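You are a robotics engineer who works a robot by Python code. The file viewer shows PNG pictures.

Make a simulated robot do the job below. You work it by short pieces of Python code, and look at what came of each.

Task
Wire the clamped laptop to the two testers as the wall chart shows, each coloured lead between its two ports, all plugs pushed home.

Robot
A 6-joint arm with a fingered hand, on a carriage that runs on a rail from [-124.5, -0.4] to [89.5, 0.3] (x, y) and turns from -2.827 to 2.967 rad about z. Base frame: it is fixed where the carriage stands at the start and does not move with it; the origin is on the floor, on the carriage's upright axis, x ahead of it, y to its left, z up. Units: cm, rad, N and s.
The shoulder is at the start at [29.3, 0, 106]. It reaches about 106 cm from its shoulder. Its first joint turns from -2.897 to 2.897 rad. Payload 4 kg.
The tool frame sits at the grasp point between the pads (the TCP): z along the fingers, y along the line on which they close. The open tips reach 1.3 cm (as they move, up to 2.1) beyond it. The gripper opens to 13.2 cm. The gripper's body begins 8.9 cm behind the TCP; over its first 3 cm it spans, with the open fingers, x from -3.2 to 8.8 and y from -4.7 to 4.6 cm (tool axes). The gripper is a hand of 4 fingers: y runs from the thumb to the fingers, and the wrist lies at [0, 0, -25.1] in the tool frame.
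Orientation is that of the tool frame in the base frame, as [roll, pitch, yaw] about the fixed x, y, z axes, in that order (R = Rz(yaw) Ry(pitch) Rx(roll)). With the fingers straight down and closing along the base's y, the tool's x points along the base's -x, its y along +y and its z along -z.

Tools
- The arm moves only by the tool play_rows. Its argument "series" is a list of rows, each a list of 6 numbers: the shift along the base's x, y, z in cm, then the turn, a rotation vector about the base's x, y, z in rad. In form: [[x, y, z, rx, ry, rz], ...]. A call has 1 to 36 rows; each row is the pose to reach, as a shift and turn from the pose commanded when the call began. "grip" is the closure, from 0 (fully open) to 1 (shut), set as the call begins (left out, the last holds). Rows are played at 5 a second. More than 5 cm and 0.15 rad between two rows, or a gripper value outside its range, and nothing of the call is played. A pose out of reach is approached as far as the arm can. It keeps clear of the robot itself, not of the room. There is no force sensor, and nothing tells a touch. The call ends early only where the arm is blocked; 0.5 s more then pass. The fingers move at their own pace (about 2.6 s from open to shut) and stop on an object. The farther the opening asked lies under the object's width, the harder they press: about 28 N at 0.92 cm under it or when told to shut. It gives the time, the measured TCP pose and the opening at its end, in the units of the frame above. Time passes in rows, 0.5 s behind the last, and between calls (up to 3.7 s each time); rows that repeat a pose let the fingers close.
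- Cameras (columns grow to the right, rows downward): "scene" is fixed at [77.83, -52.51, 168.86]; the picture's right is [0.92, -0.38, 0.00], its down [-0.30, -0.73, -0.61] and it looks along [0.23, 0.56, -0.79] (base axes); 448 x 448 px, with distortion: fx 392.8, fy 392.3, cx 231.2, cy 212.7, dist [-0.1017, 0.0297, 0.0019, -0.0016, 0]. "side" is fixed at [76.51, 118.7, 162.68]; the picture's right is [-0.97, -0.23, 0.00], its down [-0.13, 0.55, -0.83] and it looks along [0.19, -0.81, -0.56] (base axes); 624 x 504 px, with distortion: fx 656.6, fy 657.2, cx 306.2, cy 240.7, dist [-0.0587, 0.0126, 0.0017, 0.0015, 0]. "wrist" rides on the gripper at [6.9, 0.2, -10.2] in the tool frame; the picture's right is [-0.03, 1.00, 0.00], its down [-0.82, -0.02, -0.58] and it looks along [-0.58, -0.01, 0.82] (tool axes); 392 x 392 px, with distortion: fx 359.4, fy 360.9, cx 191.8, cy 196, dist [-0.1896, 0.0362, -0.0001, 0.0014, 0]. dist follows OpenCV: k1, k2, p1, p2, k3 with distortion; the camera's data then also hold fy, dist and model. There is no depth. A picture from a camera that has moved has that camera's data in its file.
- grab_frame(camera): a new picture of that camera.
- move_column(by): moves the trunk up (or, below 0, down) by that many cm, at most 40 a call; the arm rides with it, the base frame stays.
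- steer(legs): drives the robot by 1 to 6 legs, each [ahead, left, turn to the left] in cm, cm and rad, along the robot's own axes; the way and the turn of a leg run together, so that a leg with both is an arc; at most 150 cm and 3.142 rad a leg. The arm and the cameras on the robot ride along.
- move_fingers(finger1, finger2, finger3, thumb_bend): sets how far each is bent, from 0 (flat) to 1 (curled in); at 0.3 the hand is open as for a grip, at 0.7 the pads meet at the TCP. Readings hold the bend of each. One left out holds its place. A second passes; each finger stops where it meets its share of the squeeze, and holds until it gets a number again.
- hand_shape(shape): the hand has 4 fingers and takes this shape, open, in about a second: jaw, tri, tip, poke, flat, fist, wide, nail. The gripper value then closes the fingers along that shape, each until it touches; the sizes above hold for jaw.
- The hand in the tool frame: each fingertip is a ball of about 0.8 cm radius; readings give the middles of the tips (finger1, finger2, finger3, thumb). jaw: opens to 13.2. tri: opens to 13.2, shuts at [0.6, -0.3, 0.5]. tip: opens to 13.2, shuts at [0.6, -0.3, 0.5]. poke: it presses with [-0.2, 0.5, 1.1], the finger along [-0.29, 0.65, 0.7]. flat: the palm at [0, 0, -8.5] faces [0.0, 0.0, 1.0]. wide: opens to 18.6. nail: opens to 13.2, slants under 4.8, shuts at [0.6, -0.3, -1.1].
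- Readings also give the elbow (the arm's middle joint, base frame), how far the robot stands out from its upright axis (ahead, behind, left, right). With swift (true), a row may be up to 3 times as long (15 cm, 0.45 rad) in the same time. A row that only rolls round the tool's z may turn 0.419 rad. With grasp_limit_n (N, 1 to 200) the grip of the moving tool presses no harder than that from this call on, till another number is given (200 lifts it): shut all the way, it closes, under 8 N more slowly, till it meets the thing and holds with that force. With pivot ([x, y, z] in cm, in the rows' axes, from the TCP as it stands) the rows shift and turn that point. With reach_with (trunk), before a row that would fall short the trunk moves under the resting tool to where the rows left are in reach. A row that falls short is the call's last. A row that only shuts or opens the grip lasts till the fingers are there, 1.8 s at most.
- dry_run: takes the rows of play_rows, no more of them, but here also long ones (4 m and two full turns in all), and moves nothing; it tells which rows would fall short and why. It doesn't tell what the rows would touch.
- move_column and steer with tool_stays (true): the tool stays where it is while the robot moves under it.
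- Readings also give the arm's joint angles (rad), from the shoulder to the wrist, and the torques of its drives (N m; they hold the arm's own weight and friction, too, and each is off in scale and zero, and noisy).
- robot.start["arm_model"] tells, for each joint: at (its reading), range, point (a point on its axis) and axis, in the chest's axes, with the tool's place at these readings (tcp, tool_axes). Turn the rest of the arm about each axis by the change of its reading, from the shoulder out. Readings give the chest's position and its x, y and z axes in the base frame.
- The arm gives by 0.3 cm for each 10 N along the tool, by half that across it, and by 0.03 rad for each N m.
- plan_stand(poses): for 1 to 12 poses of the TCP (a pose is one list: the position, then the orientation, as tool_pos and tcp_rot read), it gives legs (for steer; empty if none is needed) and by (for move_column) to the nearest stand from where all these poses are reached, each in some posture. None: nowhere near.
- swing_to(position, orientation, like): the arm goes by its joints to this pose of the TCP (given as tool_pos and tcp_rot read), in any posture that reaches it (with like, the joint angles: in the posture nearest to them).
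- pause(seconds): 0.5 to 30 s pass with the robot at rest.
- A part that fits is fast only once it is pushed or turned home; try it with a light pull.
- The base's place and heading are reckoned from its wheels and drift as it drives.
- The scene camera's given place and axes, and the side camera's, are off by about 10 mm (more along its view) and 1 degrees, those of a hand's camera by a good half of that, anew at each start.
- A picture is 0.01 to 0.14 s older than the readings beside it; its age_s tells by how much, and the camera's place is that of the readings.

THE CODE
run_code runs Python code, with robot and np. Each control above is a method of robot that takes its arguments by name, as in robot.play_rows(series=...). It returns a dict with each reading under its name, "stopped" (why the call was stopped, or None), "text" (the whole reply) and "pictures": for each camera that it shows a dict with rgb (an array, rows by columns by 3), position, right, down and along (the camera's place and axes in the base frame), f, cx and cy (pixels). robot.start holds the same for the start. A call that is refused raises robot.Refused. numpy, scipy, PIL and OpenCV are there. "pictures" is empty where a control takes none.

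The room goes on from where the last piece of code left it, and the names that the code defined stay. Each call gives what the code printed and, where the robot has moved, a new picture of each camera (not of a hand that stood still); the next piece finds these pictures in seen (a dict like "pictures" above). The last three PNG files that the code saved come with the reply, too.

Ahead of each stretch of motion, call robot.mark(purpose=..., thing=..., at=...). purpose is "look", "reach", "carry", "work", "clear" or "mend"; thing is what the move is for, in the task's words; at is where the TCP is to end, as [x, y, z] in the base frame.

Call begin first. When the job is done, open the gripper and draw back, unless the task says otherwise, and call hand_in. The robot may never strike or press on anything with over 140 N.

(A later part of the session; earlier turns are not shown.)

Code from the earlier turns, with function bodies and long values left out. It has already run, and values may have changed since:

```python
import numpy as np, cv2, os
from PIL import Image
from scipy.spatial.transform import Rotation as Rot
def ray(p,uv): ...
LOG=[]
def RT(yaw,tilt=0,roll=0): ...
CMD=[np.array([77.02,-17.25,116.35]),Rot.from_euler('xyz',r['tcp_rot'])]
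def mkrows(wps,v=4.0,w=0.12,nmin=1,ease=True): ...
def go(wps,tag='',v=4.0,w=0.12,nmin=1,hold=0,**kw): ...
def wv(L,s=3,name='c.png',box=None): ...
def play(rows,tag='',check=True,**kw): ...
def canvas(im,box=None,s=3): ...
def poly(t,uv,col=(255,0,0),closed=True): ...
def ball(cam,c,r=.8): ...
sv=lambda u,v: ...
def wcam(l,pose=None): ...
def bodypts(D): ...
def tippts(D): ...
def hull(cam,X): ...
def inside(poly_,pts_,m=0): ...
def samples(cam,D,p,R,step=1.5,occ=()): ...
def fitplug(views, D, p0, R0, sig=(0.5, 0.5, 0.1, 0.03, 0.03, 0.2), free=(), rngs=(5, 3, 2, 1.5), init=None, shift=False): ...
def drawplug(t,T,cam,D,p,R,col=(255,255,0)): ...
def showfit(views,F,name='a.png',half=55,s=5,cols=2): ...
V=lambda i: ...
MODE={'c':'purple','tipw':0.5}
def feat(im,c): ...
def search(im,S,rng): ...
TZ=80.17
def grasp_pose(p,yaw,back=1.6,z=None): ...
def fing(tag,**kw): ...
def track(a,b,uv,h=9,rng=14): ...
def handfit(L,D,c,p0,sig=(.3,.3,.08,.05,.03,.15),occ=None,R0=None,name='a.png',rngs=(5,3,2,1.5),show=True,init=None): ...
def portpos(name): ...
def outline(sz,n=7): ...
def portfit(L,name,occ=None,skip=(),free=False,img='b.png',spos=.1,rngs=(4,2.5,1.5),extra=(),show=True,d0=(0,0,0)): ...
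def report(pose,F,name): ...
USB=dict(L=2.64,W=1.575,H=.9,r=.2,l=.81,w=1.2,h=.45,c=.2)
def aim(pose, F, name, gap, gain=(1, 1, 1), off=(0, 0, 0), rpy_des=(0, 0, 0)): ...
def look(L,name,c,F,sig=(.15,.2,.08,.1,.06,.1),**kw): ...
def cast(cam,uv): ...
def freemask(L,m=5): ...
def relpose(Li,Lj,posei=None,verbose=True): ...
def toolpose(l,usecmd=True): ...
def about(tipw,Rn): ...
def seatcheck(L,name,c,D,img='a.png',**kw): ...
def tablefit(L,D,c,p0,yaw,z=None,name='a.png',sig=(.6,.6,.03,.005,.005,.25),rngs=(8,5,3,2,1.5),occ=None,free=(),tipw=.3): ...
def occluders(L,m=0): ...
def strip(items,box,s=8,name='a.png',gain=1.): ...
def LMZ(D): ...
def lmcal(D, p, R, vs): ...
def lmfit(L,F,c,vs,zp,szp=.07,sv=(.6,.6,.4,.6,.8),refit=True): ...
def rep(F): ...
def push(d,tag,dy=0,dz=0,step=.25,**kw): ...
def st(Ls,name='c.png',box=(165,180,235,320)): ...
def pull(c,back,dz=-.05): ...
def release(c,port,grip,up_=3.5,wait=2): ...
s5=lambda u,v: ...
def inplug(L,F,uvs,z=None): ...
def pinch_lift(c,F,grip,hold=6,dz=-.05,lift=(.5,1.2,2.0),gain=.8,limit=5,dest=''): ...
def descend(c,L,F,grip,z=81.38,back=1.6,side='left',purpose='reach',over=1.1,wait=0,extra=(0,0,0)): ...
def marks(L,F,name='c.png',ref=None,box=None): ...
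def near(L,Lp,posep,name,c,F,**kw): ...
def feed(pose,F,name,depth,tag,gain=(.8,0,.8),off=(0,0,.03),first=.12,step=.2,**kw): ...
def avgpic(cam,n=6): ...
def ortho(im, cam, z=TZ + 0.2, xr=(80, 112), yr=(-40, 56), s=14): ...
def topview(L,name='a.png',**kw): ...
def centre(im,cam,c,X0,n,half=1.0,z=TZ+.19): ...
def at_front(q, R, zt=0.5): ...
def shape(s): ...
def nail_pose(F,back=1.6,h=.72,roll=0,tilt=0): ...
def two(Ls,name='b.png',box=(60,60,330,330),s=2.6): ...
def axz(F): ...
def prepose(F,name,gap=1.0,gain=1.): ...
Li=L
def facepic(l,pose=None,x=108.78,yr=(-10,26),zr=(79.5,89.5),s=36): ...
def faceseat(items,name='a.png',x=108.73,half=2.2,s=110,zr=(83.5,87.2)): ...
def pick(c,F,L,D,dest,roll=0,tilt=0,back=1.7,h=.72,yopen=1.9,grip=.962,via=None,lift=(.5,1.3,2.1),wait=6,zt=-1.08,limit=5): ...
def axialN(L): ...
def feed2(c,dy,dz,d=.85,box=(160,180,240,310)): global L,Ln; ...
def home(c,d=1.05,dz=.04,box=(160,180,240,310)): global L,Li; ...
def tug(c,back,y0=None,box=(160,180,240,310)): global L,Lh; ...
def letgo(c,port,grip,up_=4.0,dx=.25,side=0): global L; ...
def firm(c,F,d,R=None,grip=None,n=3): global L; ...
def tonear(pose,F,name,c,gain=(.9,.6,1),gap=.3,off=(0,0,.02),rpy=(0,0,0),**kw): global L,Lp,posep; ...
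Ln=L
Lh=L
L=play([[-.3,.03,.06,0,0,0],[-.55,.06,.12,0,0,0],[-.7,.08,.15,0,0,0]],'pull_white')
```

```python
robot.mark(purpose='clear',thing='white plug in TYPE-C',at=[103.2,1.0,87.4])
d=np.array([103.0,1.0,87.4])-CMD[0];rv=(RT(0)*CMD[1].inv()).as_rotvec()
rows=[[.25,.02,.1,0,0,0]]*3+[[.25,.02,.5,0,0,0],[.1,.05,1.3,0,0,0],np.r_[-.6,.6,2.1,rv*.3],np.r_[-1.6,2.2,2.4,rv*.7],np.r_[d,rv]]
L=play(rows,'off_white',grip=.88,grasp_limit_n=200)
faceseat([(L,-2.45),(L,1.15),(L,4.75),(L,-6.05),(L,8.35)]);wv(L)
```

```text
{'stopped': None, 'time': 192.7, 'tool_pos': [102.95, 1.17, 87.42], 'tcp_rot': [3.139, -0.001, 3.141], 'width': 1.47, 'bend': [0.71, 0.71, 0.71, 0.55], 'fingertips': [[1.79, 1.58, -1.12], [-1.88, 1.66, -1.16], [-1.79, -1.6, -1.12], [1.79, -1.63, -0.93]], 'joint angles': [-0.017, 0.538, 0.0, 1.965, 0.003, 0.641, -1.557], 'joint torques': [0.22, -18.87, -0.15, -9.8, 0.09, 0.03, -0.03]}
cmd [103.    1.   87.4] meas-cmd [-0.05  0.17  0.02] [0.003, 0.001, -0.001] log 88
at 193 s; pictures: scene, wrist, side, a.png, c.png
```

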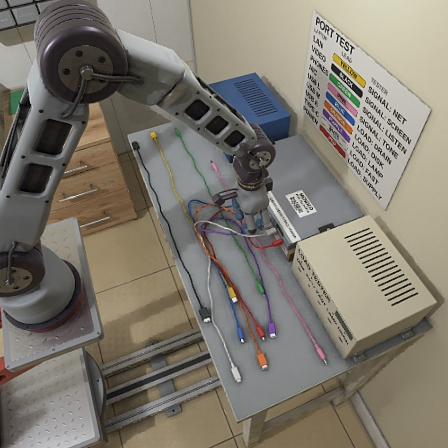

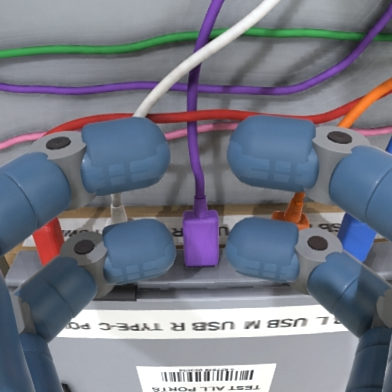

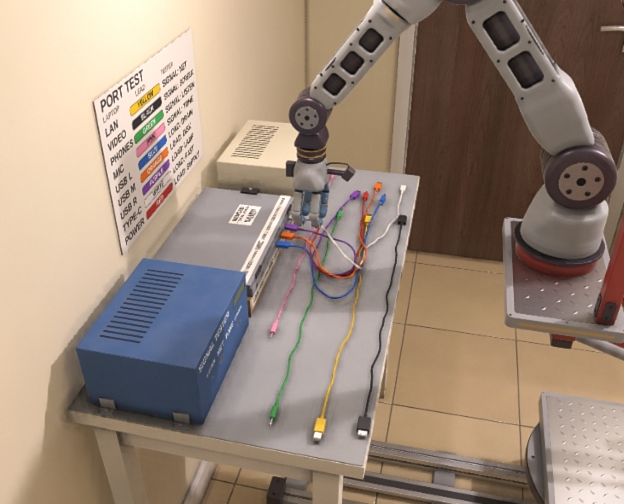

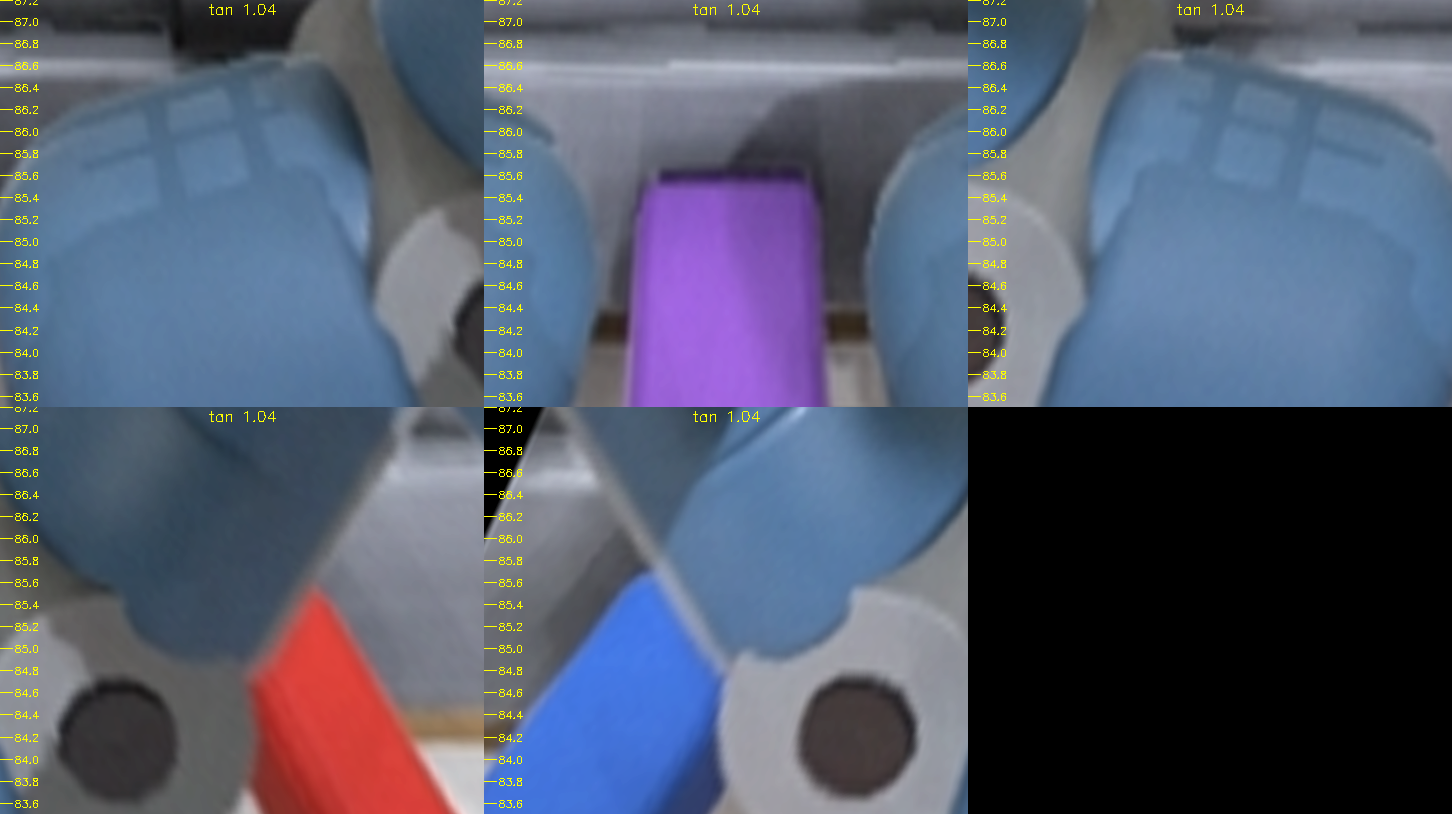

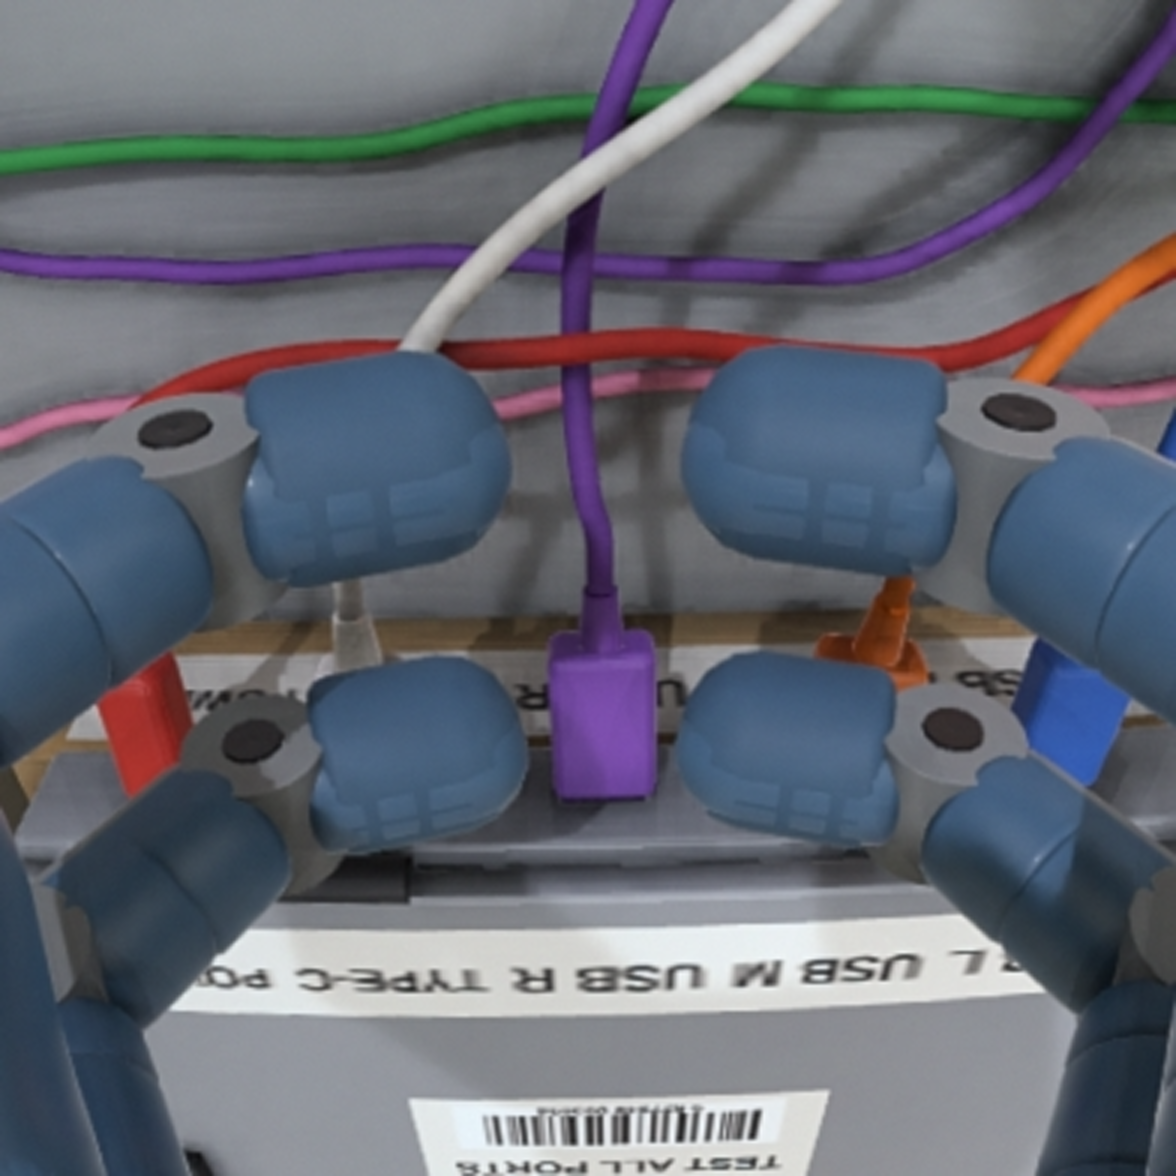

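```python
def backfit(L,name,c,D,img='a.png'):
    c0=portpos(name)[0];MODE['c']=c;MODE['tipw']=.001
    vs=[(L['p']['wrist']['rgb'],wcam(L),occluders(L))]
    F=fitplug(vs,D,c0+[-.05,0,0],Rot.identity(),sig=(.3,.15,.03,.03,.1,.15),rngs=(5,3,2,1.5));showfit(vs,F,img,half=60,s=7)
    b=F['p']+F['R'].apply([-D['L'],0,0]);print('front - port',F['p']-c0,'rpy',F['R'].as_euler('xyz'),'back',b,'sd',F['sd'][:6]);F['back']=b;return F
Fs=backfit(L,'USBR','purple',USB);print(toolpose(L)[0]-CMD[0])
```

```text
front - port [ 0.079 -0.022  0.002] rpy [ 0.002 -0.026  0.013] back [106.17    1.094  85.172] sd [0.046 0.025 0.029 0.027 0.077 0.014]
[-0.094  0.034  0.077]
at 193 s; pictures: a.png
```

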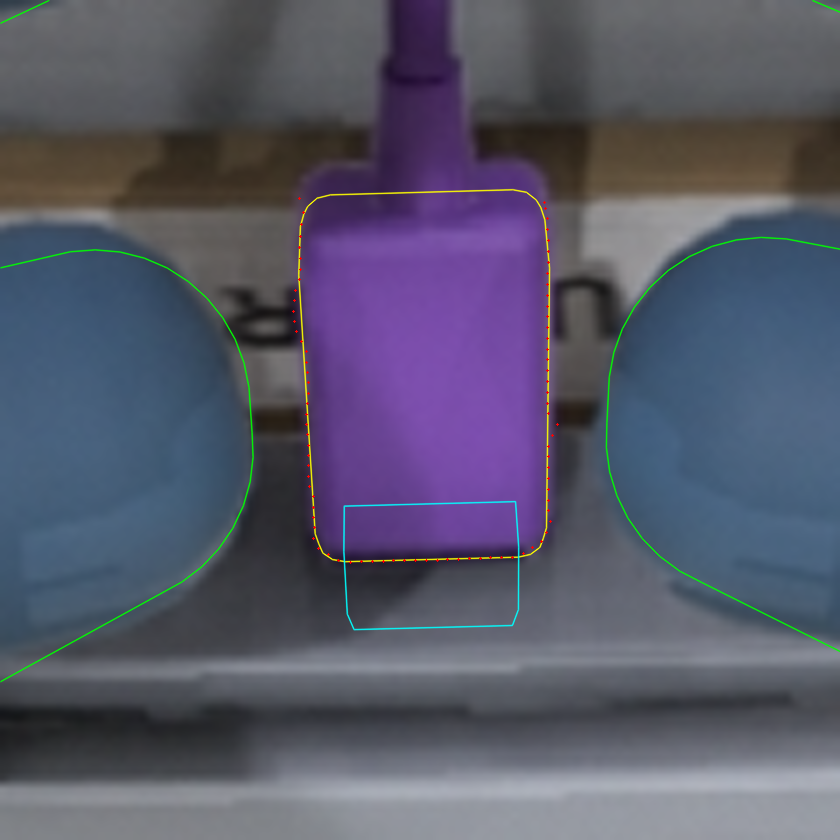

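```python
def tipsat(q,R=None): R=R or RT(0);return at_front(q,R,-1.08),R
g,R=tipsat([105.3,1.1,85.58]);g=g+[.04,-.03,-.02]
robot.mark(purpose='mend',thing='purple plug in USB R',at=(g+[.3,0,.35]).tolist())
La=go([(g+[-.2,0,1.2],R),(g,R)],'behind_purple',v=1.0,grip=.935,grasp_limit_n=200)
two([L,La],box=(100,130,300,330),s=3.5);L=La;faceseat([(L,1.15)])
```

```text
{'stopped': None, 'time': 194.0, 'tool_pos': [103.43, 1.09, 84.56], 'tcp_rot': [3.137, -0.001, 3.141], 'width': 0.82, 'bend': [0.73, 0.73, 0.73, 0.58], 'fingertips': [[1.77, 1.18, -1.16], [-1.83, 1.24, -1.13], [-1.81, -1.22, -1.17], [1.73, -1.08, -1.07]], 'joint angles': [-0.017, 0.597, 0.0, 1.957, 0.007, 0.59, -1.559], 'joint torques': [-0.49, -20.02, -0.09, -8.93, 0.0, -0.26, 0.11]}
cmd [103.54   1.07  84.48] meas-cmd [-0.11  0.02  0.08] [0.005, 0.001, -0.001] log 89
at 194 s; pictures: scene, wrist, side, b.png, a.png
```

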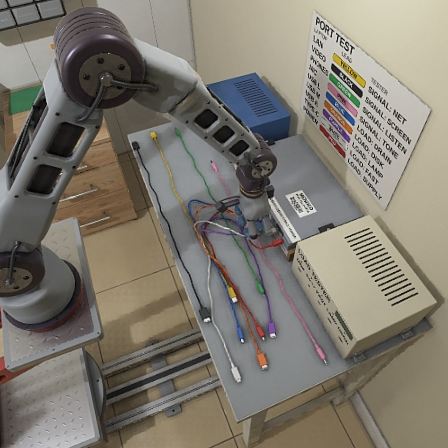

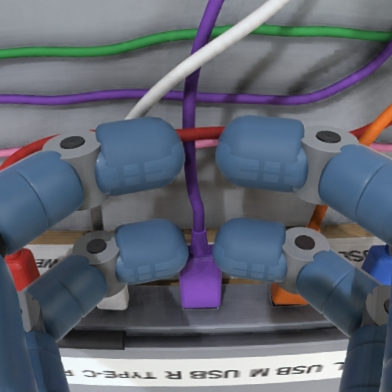

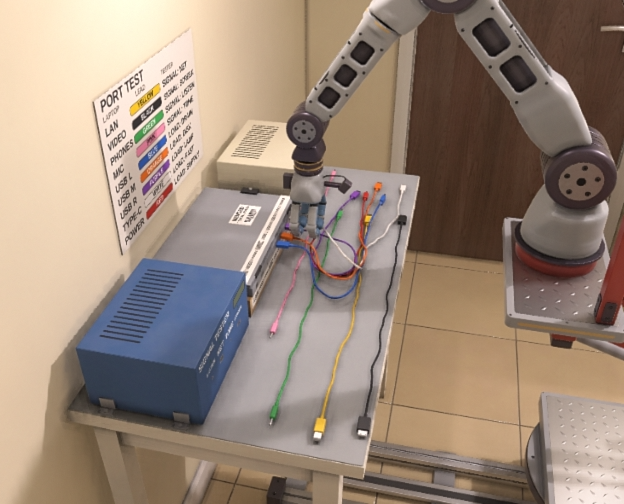

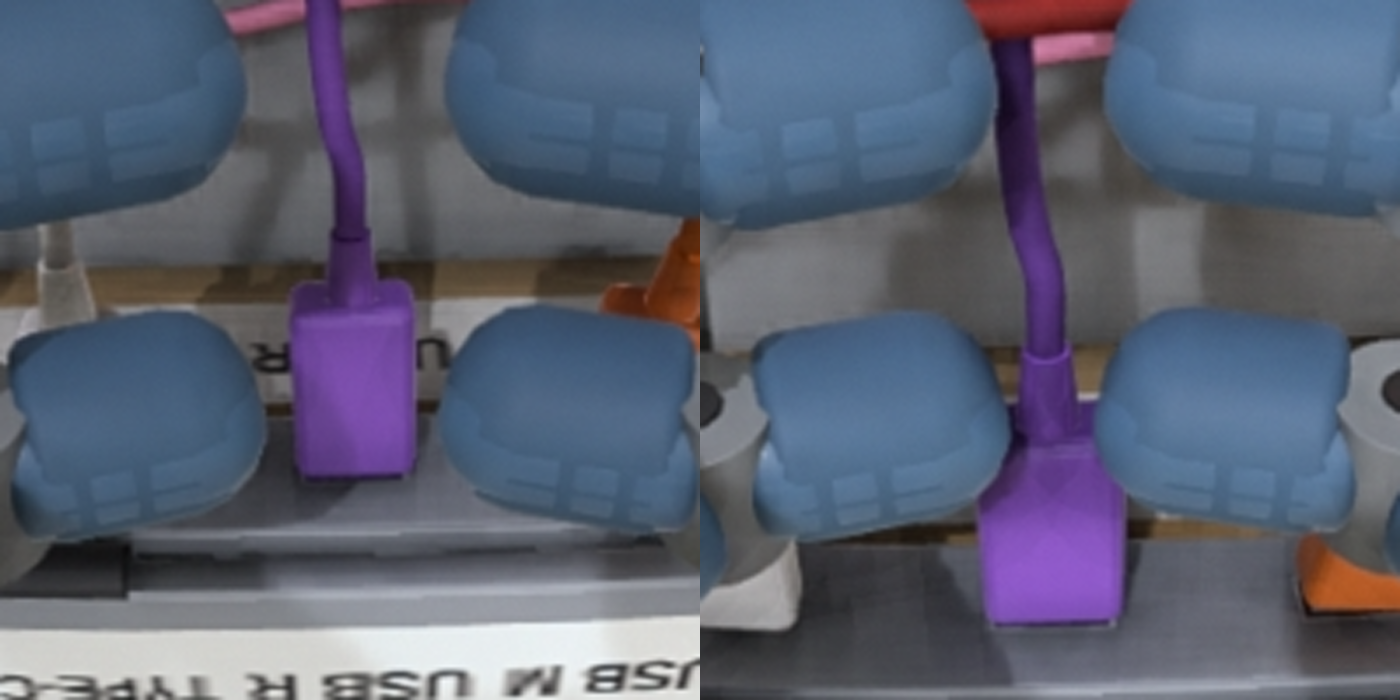

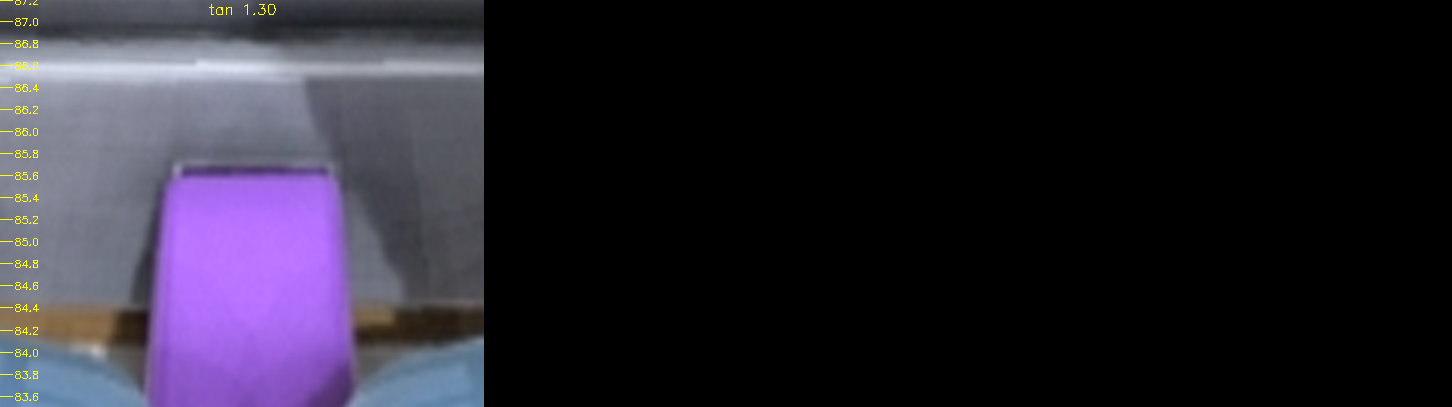

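```python
def tri2(obs):
    A=[];b=[]
    for cam,uv in obs:
        o,d=ray(cam,uv);d=d/np.linalg.norm(d);M=np.eye(3)-np.outer(d,d);A.append(M);b.append(M@o)
    return np.linalg.lstsq(np.vstack(A),np.concatenate(b),rcond=None)[0]
f=lambda u,v:(100+(u+.5)/3.5-.5,130+(v+.5)/3.5-.5)
c1,c2=wcam(LOG[88]),wcam(LOG[89])
for nm,a,b in [('relief rear top',(349,238),(346,357)),('rear top edge',(352,312),(348,446)),('front top',(355,474),(352,622)),('port top',(355,481),(352,628))]:
    print(nm,tri2([(c1,f(*a)),(c2,f(*b))]))
print(toolpose(L)[0])
```

```text
relief rear top [105.025   1.05   85.219]
rear top edge [105.725   1.06   85.765]
front top [108.286   1.077  85.969]
port top [108.507   1.078  85.884]
[103.457   1.062  84.656]
at 194 s; pictures: none, as the robot has not moved
```

```python
La=L
rows=[[.05,0,-.1,0,0,0]]+[[.1,0,-.14,0,0,0]]*2+[[.15,.02,0,0,0,0],[.3,.04,.18,0,0,0],[.5,.05,.3,0,0,0],[.72,.05,.36,0,0,0],[.92,.05,.38,0,0,0]]
L=play(rows,'press_purple',grip=1.0,grasp_limit_n=8);print('N',axialN(L))
two([La,L],box=(100,130,300,330),s=3.5);faceseat([(L,1.15),(L,-2.45),(L,4.75)])
```

```text
{'stopped': None, 'time': 195.9, 'tool_pos': [103.62, 1.17, 84.81], 'tcp_rot': [3.138, -0.012, 3.141], 'width': 0.02, 'bend': [0.76, 0.74, 0.74, 0.86], 'fingertips': [[1.74, 0.6, -1.14], [-1.88, 0.91, -1.06], [-1.83, -0.92, -0.99], [1.75, -0.68, -1.26]], 'joint angles': [-0.019, 0.6, 0.0, 1.944, 0.007, 0.609, -1.557], 'joint torques': [-0.63, -23.25, -0.12, -25.29, 0.13, -4.81, -0.03]}
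cmd [104.46   1.12  84.86] meas-cmd [-0.84  0.05 -0.05] [0.004, 0.012, -0.001] log 90
N 18.789062499999996
at 196 s; pictures: scene, wrist, side, b.png, a.png
```

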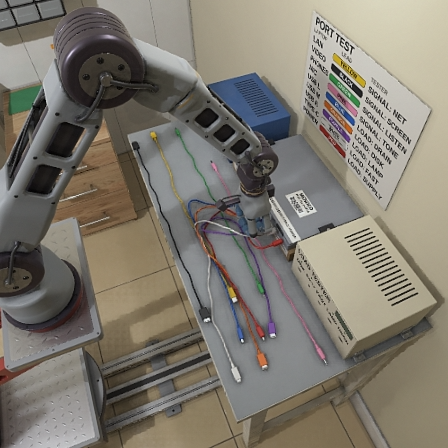

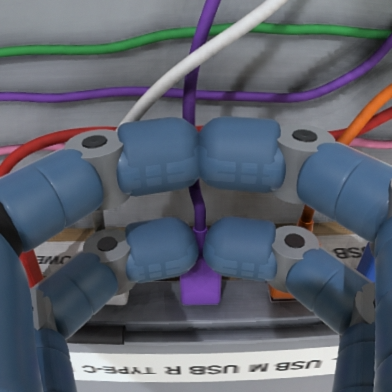

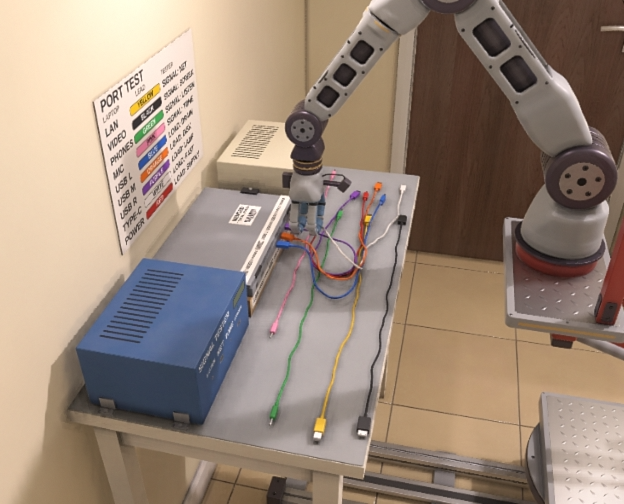

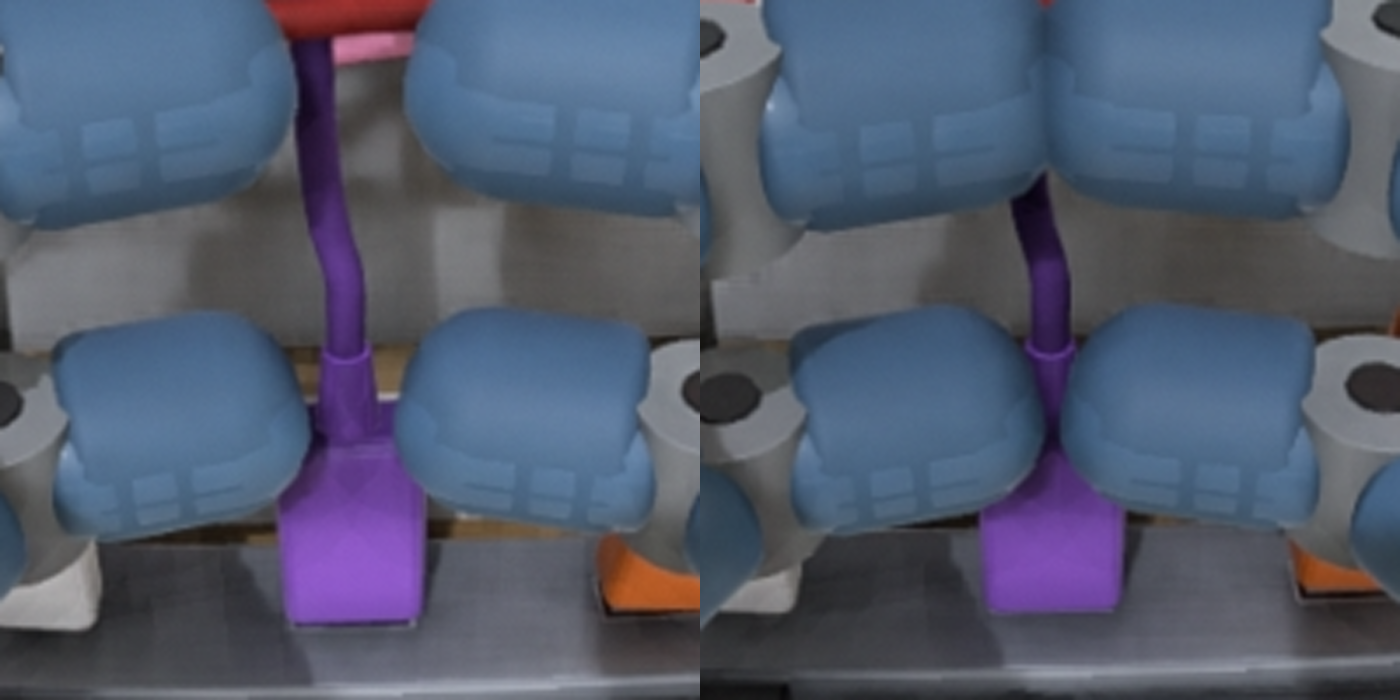

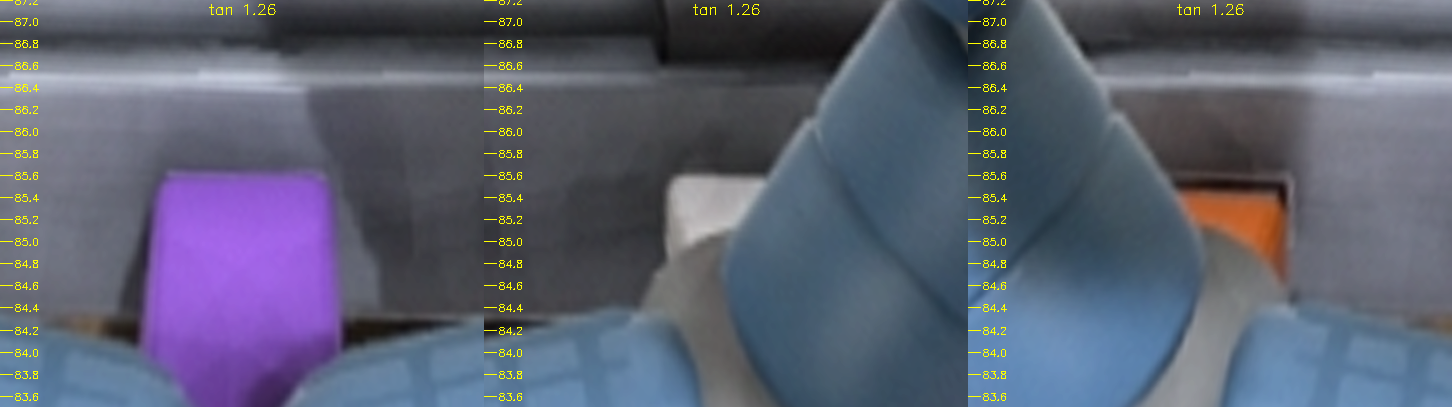

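```python
La=L
L=play([[-.1,0,.1,0,0,0],[-.2,0,.16,0,0,0],[-.6,0,.14,0,0,0],[-.8,0,.12,0,0,0]],'ease_purple');print('N',axialN(L));Lb=L
robot.mark(purpose='mend',thing='orange plug in USB M',at=[103.5,5.1,84.8])
d=np.array([103.1,5.1,86.7])-CMD[0]
L=play([[-.05,0,0,0,0,0]]*2+[[-.25,0,.3,0,0,0],[-.5,.2,1.2,0,0,0],[-.6,1.5,1.8,0,0,0],[-.6,3.1,1.85,0,0,0],np.r_[d,0,0,0]],'over_orange',grip=.925,grasp_limit_n=200)
faceseat([(La,1.15),(Lb,1.15),(L,1.15),(L,4.75),(L,8.35)]);wv(L);Fs=backfit(L,'USBM','orange',USB,'b.png')
```

```text
{'stopped': None, 'time': 197.3, 'tool_pos': [103.62, 1.19, 85.0], 'tcp_rot': [3.139, -0.003, -3.14], 'width': 0.02, 'bend': [0.76, 0.76, 0.76, 0.86], 'fingertips': [[1.74, 0.6, -1.14], [-1.8, 0.54, -1.15], [-1.83, -0.65, -1.19], [1.75, -0.68, -1.26]], 'joint angles': [-0.019, 0.592, 0.0, 1.95, 0.007, 0.602, -1.557], 'joint torques': [-0.56, -19.29, -0.12, -8.97, -0.01, 0.05, 0.04]}
cmd [103.66   1.12  84.98] meas-cmd [-0.04  0.07  0.02] [0.003, 0.003, 0.002] log 91
N -0.1953125
{'stopped': None, 'time': 199.8, 'tool_pos': [103.07, 5.1, 86.81], 'tcp_rot': [3.139, -0.003, -3.14], 'width': 0.94, 'bend': [0.72, 0.72, 0.72, 0.57], 'fingertips': [[1.81, 1.29, -1.1], [-1.83, 1.29, -1.13], [-1.76, -1.31, -1.12], [1.84, -1.28, -1.15]], 'joint angles': [-0.096, 0.557, 0.0, 1.955, 0.005, 0.632, -1.478], 'joint torques': [-0.14, -19.03, -0.03, -9.52, 0.12, -0.11, -0.01]}
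cmd [103.1   5.1  86.7] meas-cmd [-0.03  0.    0.11] [0.003, 0.003, 0.002] log 92
front - port [-0.189  0.017  0.001] rpy [ 0.011 -0.095 -0.055] back [105.917   4.913  84.991] sd [0.042 0.019 0.029 0.024 0.032 0.01 ]
at 200 s; pictures: scene, wrist, side, a.png, c.png, b.png
```

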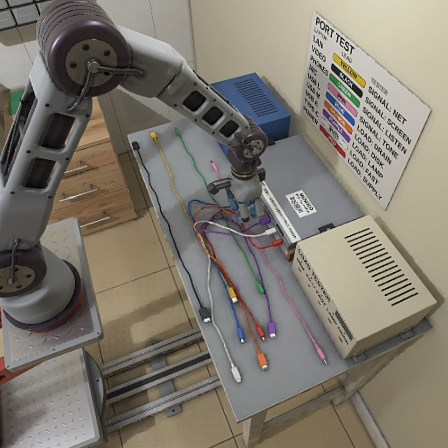

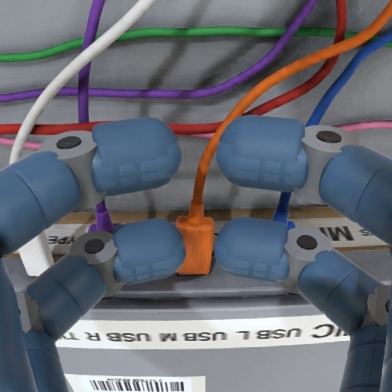

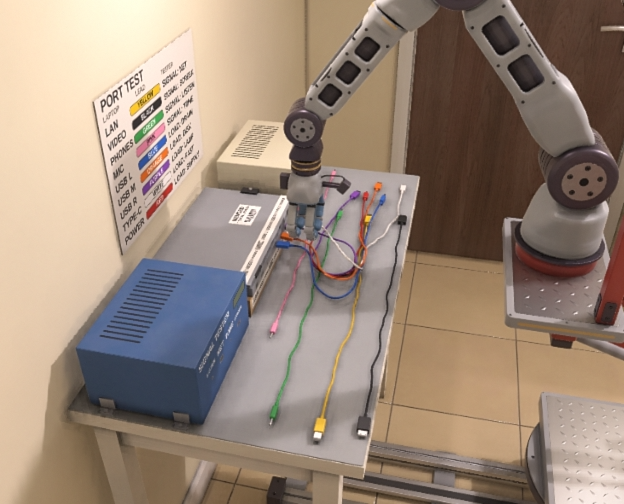

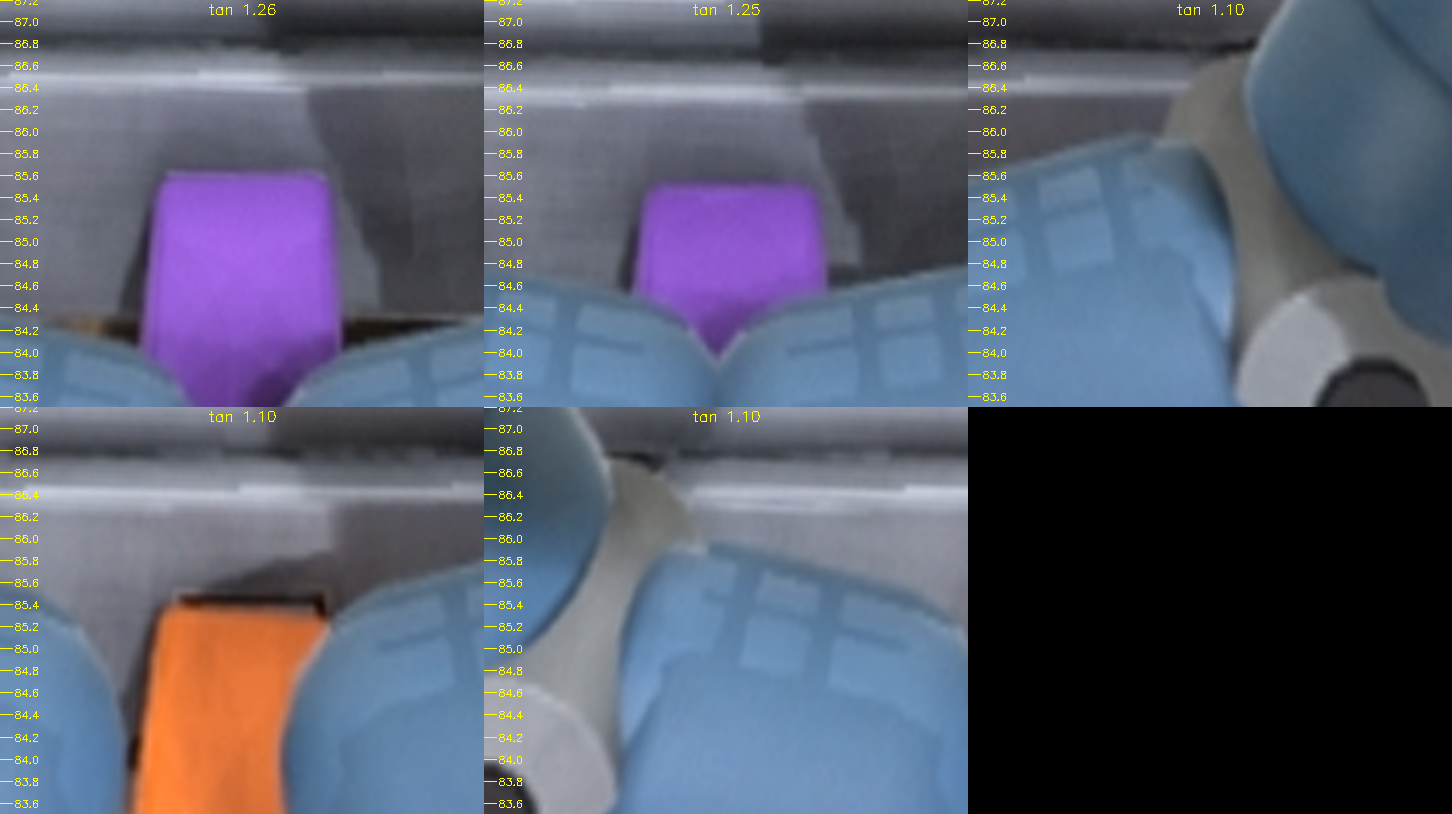

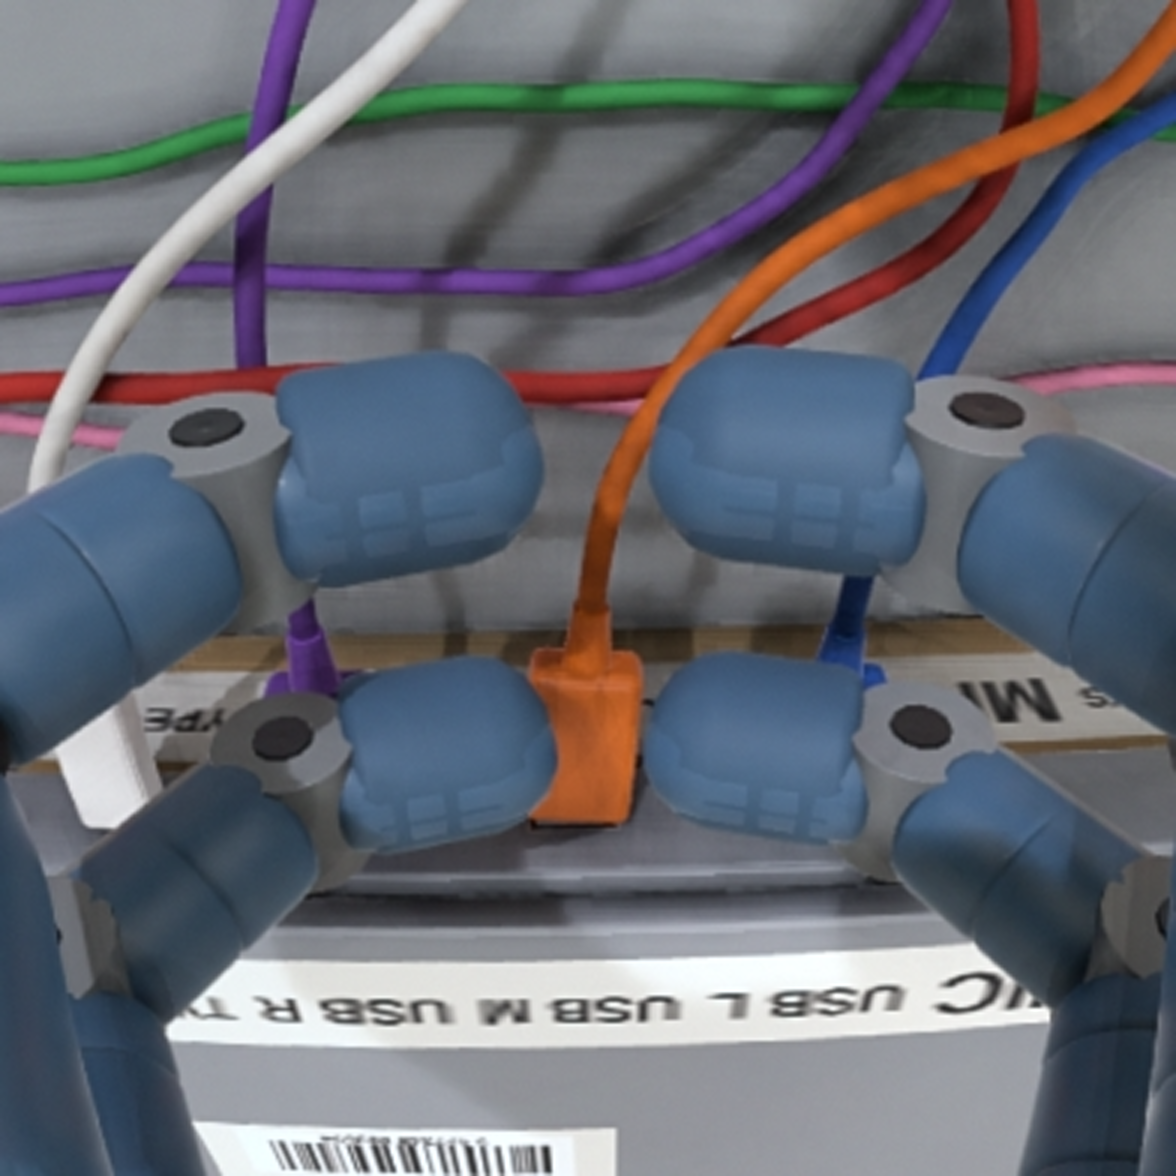

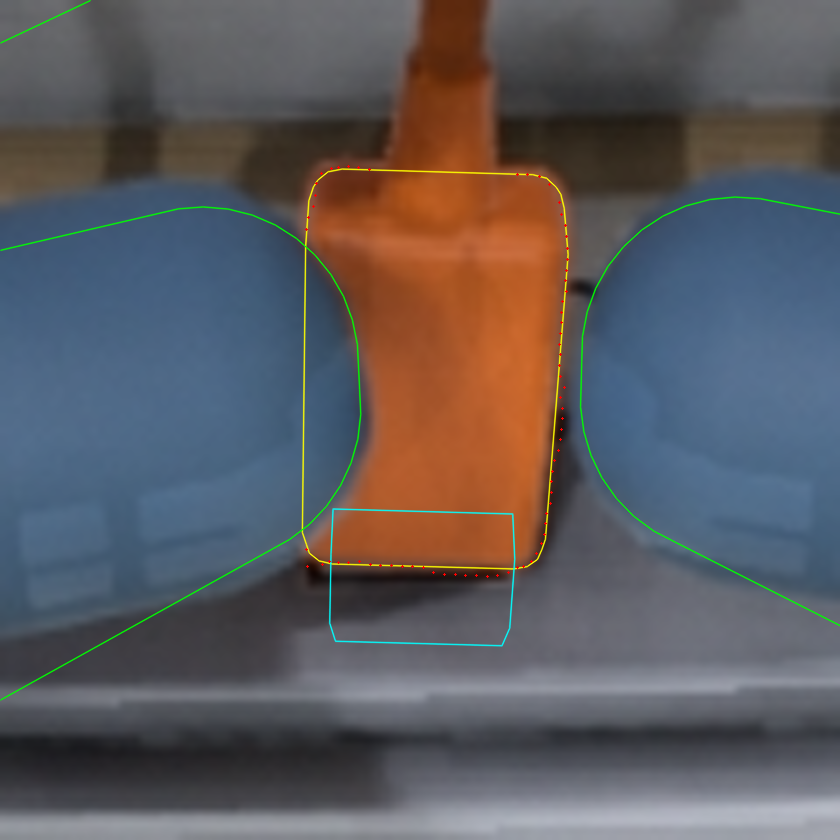

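```python
La=L;e=np.array([.06,0,-.05])
g,R=tipsat([105.0,4.93,85.83]);wps=[(g+e+[-.1,0,.7],R),(g+e,R)]
r1=mkrows(wps,v=.7,nmin=4)
r2=[np.r_[tipsat(q)[0]+e-CMD[0],r1[-1,3:]] for q in [(105.25,4.93,85.83),(105.5,4.88,85.92),(105.72,4.82,86.03),(105.92,4.78,86.12),(106.08,4.76,86.16)]]
L=play(np.vstack([r1,r2]),'press_orange',grip=.968,grasp_limit_n=200);print('N',axialN(L))
two([La,L],box=(100,130,300,330),s=3.5);faceseat([(L,4.75),(L,1.15),(L,8.35)])
```

```text
{'stopped': None, 'time': 202.0, 'tool_pos': [103.59, 4.8, 85.0], 'tcp_rot': [3.138, -0.009, 3.14], 'width': 0.4, 'bend': [0.74, 0.74, 0.73, 0.59], 'fingertips': [[1.81, 1.0, -1.12], [-1.83, 1.01, -1.11], [-1.83, -1.08, -1.07], [1.78, -0.99, -1.07]], 'joint angles': [-0.089, 0.6, 0.0, 1.936, 0.007, 0.614, -1.485], 'joint torques': [-0.71, -22.37, -0.38, -19.33, -0.02, -3.18, -0.04]}
cmd [104.34   4.76  85.03] meas-cmd [-0.75  0.04 -0.03] [0.004, 0.009, -0.002] log 93
N 12.421875
at 202 s; pictures: scene, wrist, side, b.png, a.png
```

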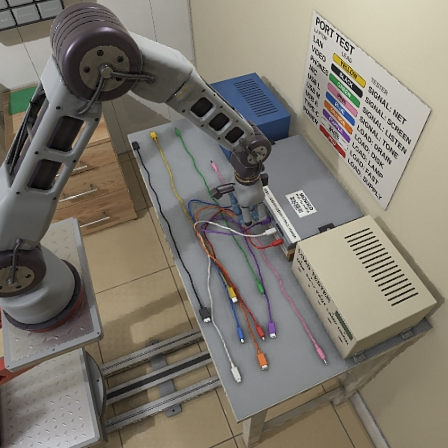

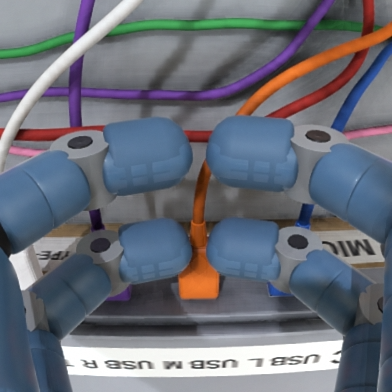

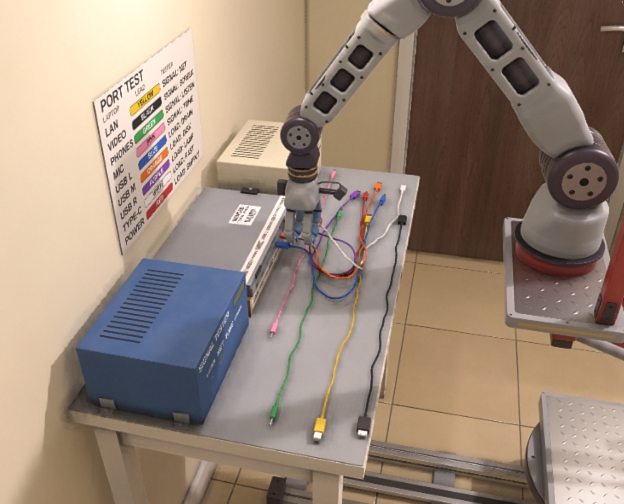

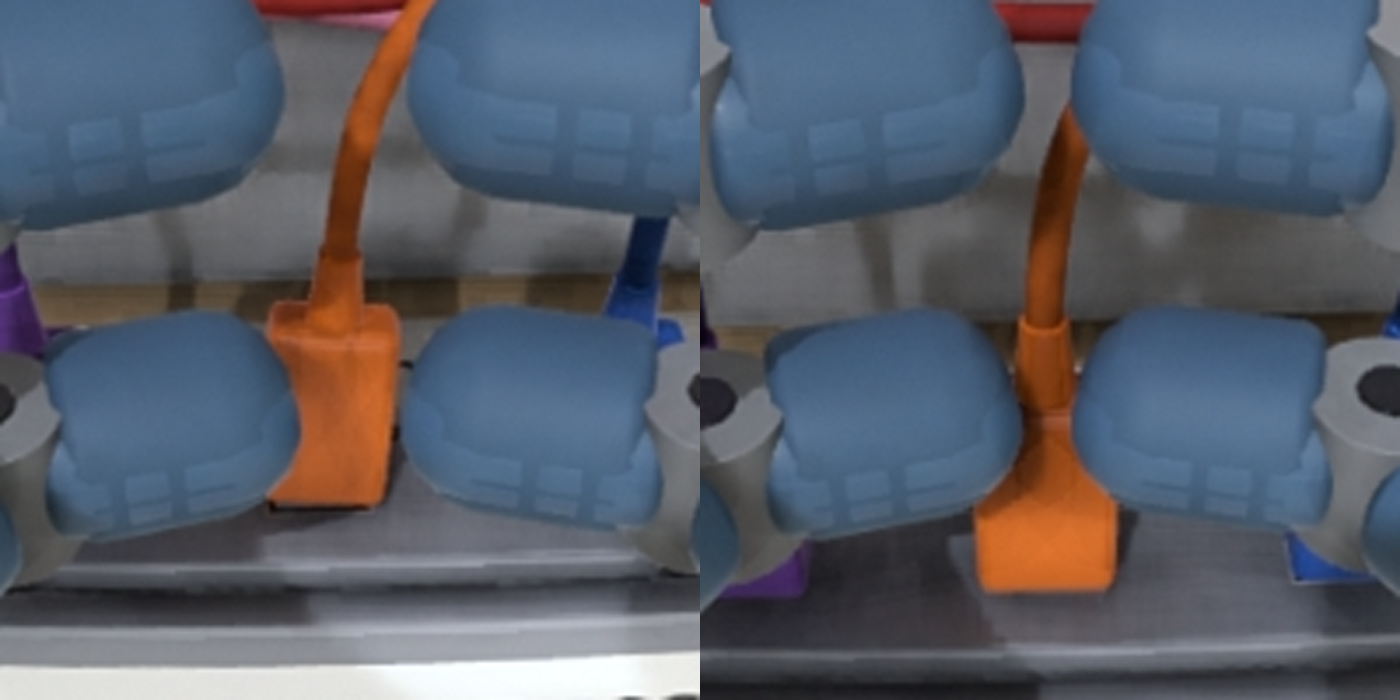

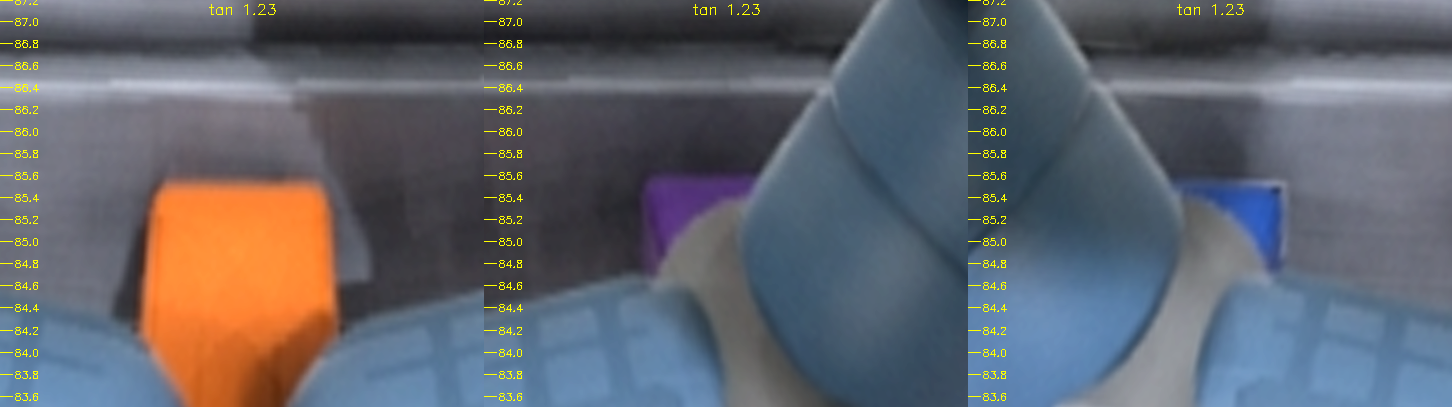

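```python
robot.mark(purpose='clear',thing='orange plug in USB M',at=[102.6,4.8,88])
L=play([[-.5,0,0,0,0,0],[-.95,0,.05,0,0,0],[-1.2,0,.8,0,0,0],[-1.5,-.3,2.3,0,0,0]],'off_orange2');faceseat([(L,4.75),(L,1.15),(L,8.35)])
g,R=tipsat([106.3,-32.3,TZ+3.2])
robot.mark(purpose='reach',thing='pink lead, right plug',at=g.tolist())
L=go([([102,-1,89.8],R),([101.5,-14,88.5],R),([103.5,-28,84.5],R),(g+[-.4,0,0],R)],'hover_pinkR',v=4.0)
wv(L);cam=wcam(L);Image.fromarray(ortho(L['p']['wrist']['rgb'],cam,z=TZ+.45,xr=(96,110),yr=(-42,-20),s=55)).save('b.png')
```

```text
{'stopped': None, 'time': 203.3, 'tool_pos': [102.83, 4.48, 87.33], 'tcp_rot': [3.139, -0.002, -3.142], 'width': 0.41, 'bend': [0.74, 0.73, 0.74, 0.59], 'fingertips': [[1.81, 1.0, -1.12], [-1.85, 1.15, -1.09], [-1.83, -0.92, -1.11], [1.78, -0.99, -1.07]], 'joint angles': [-0.086, 0.539, 0.0, 1.965, 0.007, 0.639, -1.491], 'joint torques': [-0.27, -19.4, 0.19, -9.64, 0.03, -0.02, 0.05]}
cmd [102.84   4.46  87.33] meas-cmd [-0.01  0.02  0.  ] [0.003, 0.002, -0.0] log 94
{'stopped': None, 'time': 206.2, 'tool_pos': [104.16, -32.16, 82.14], 'tcp_rot': [3.138, -0.003, -3.142], 'width': 0.41, 'bend': [0.74, 0.73, 0.74, 0.59], 'fingertips': [[1.81, 1.0, -1.12], [-1.85, 1.15, -1.09], [-1.83, -0.92, -1.11], [1.78, -0.99, -1.07]], 'joint angles': [0.559, 0.801, 0.0, 1.609, 0.003, 0.738, -2.133], 'joint torques': [-0.83, -24.62, -0.2, -9.92, -0.03, -0.07, 0.04]}
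cmd [104.1  -32.3   82.29] meas-cmd [ 0.06  0.14 -0.15] [0.004, 0.003, -0.0] log 95
at 206 s; pictures: scene, wrist, side, a.png, c.png, b.png
```

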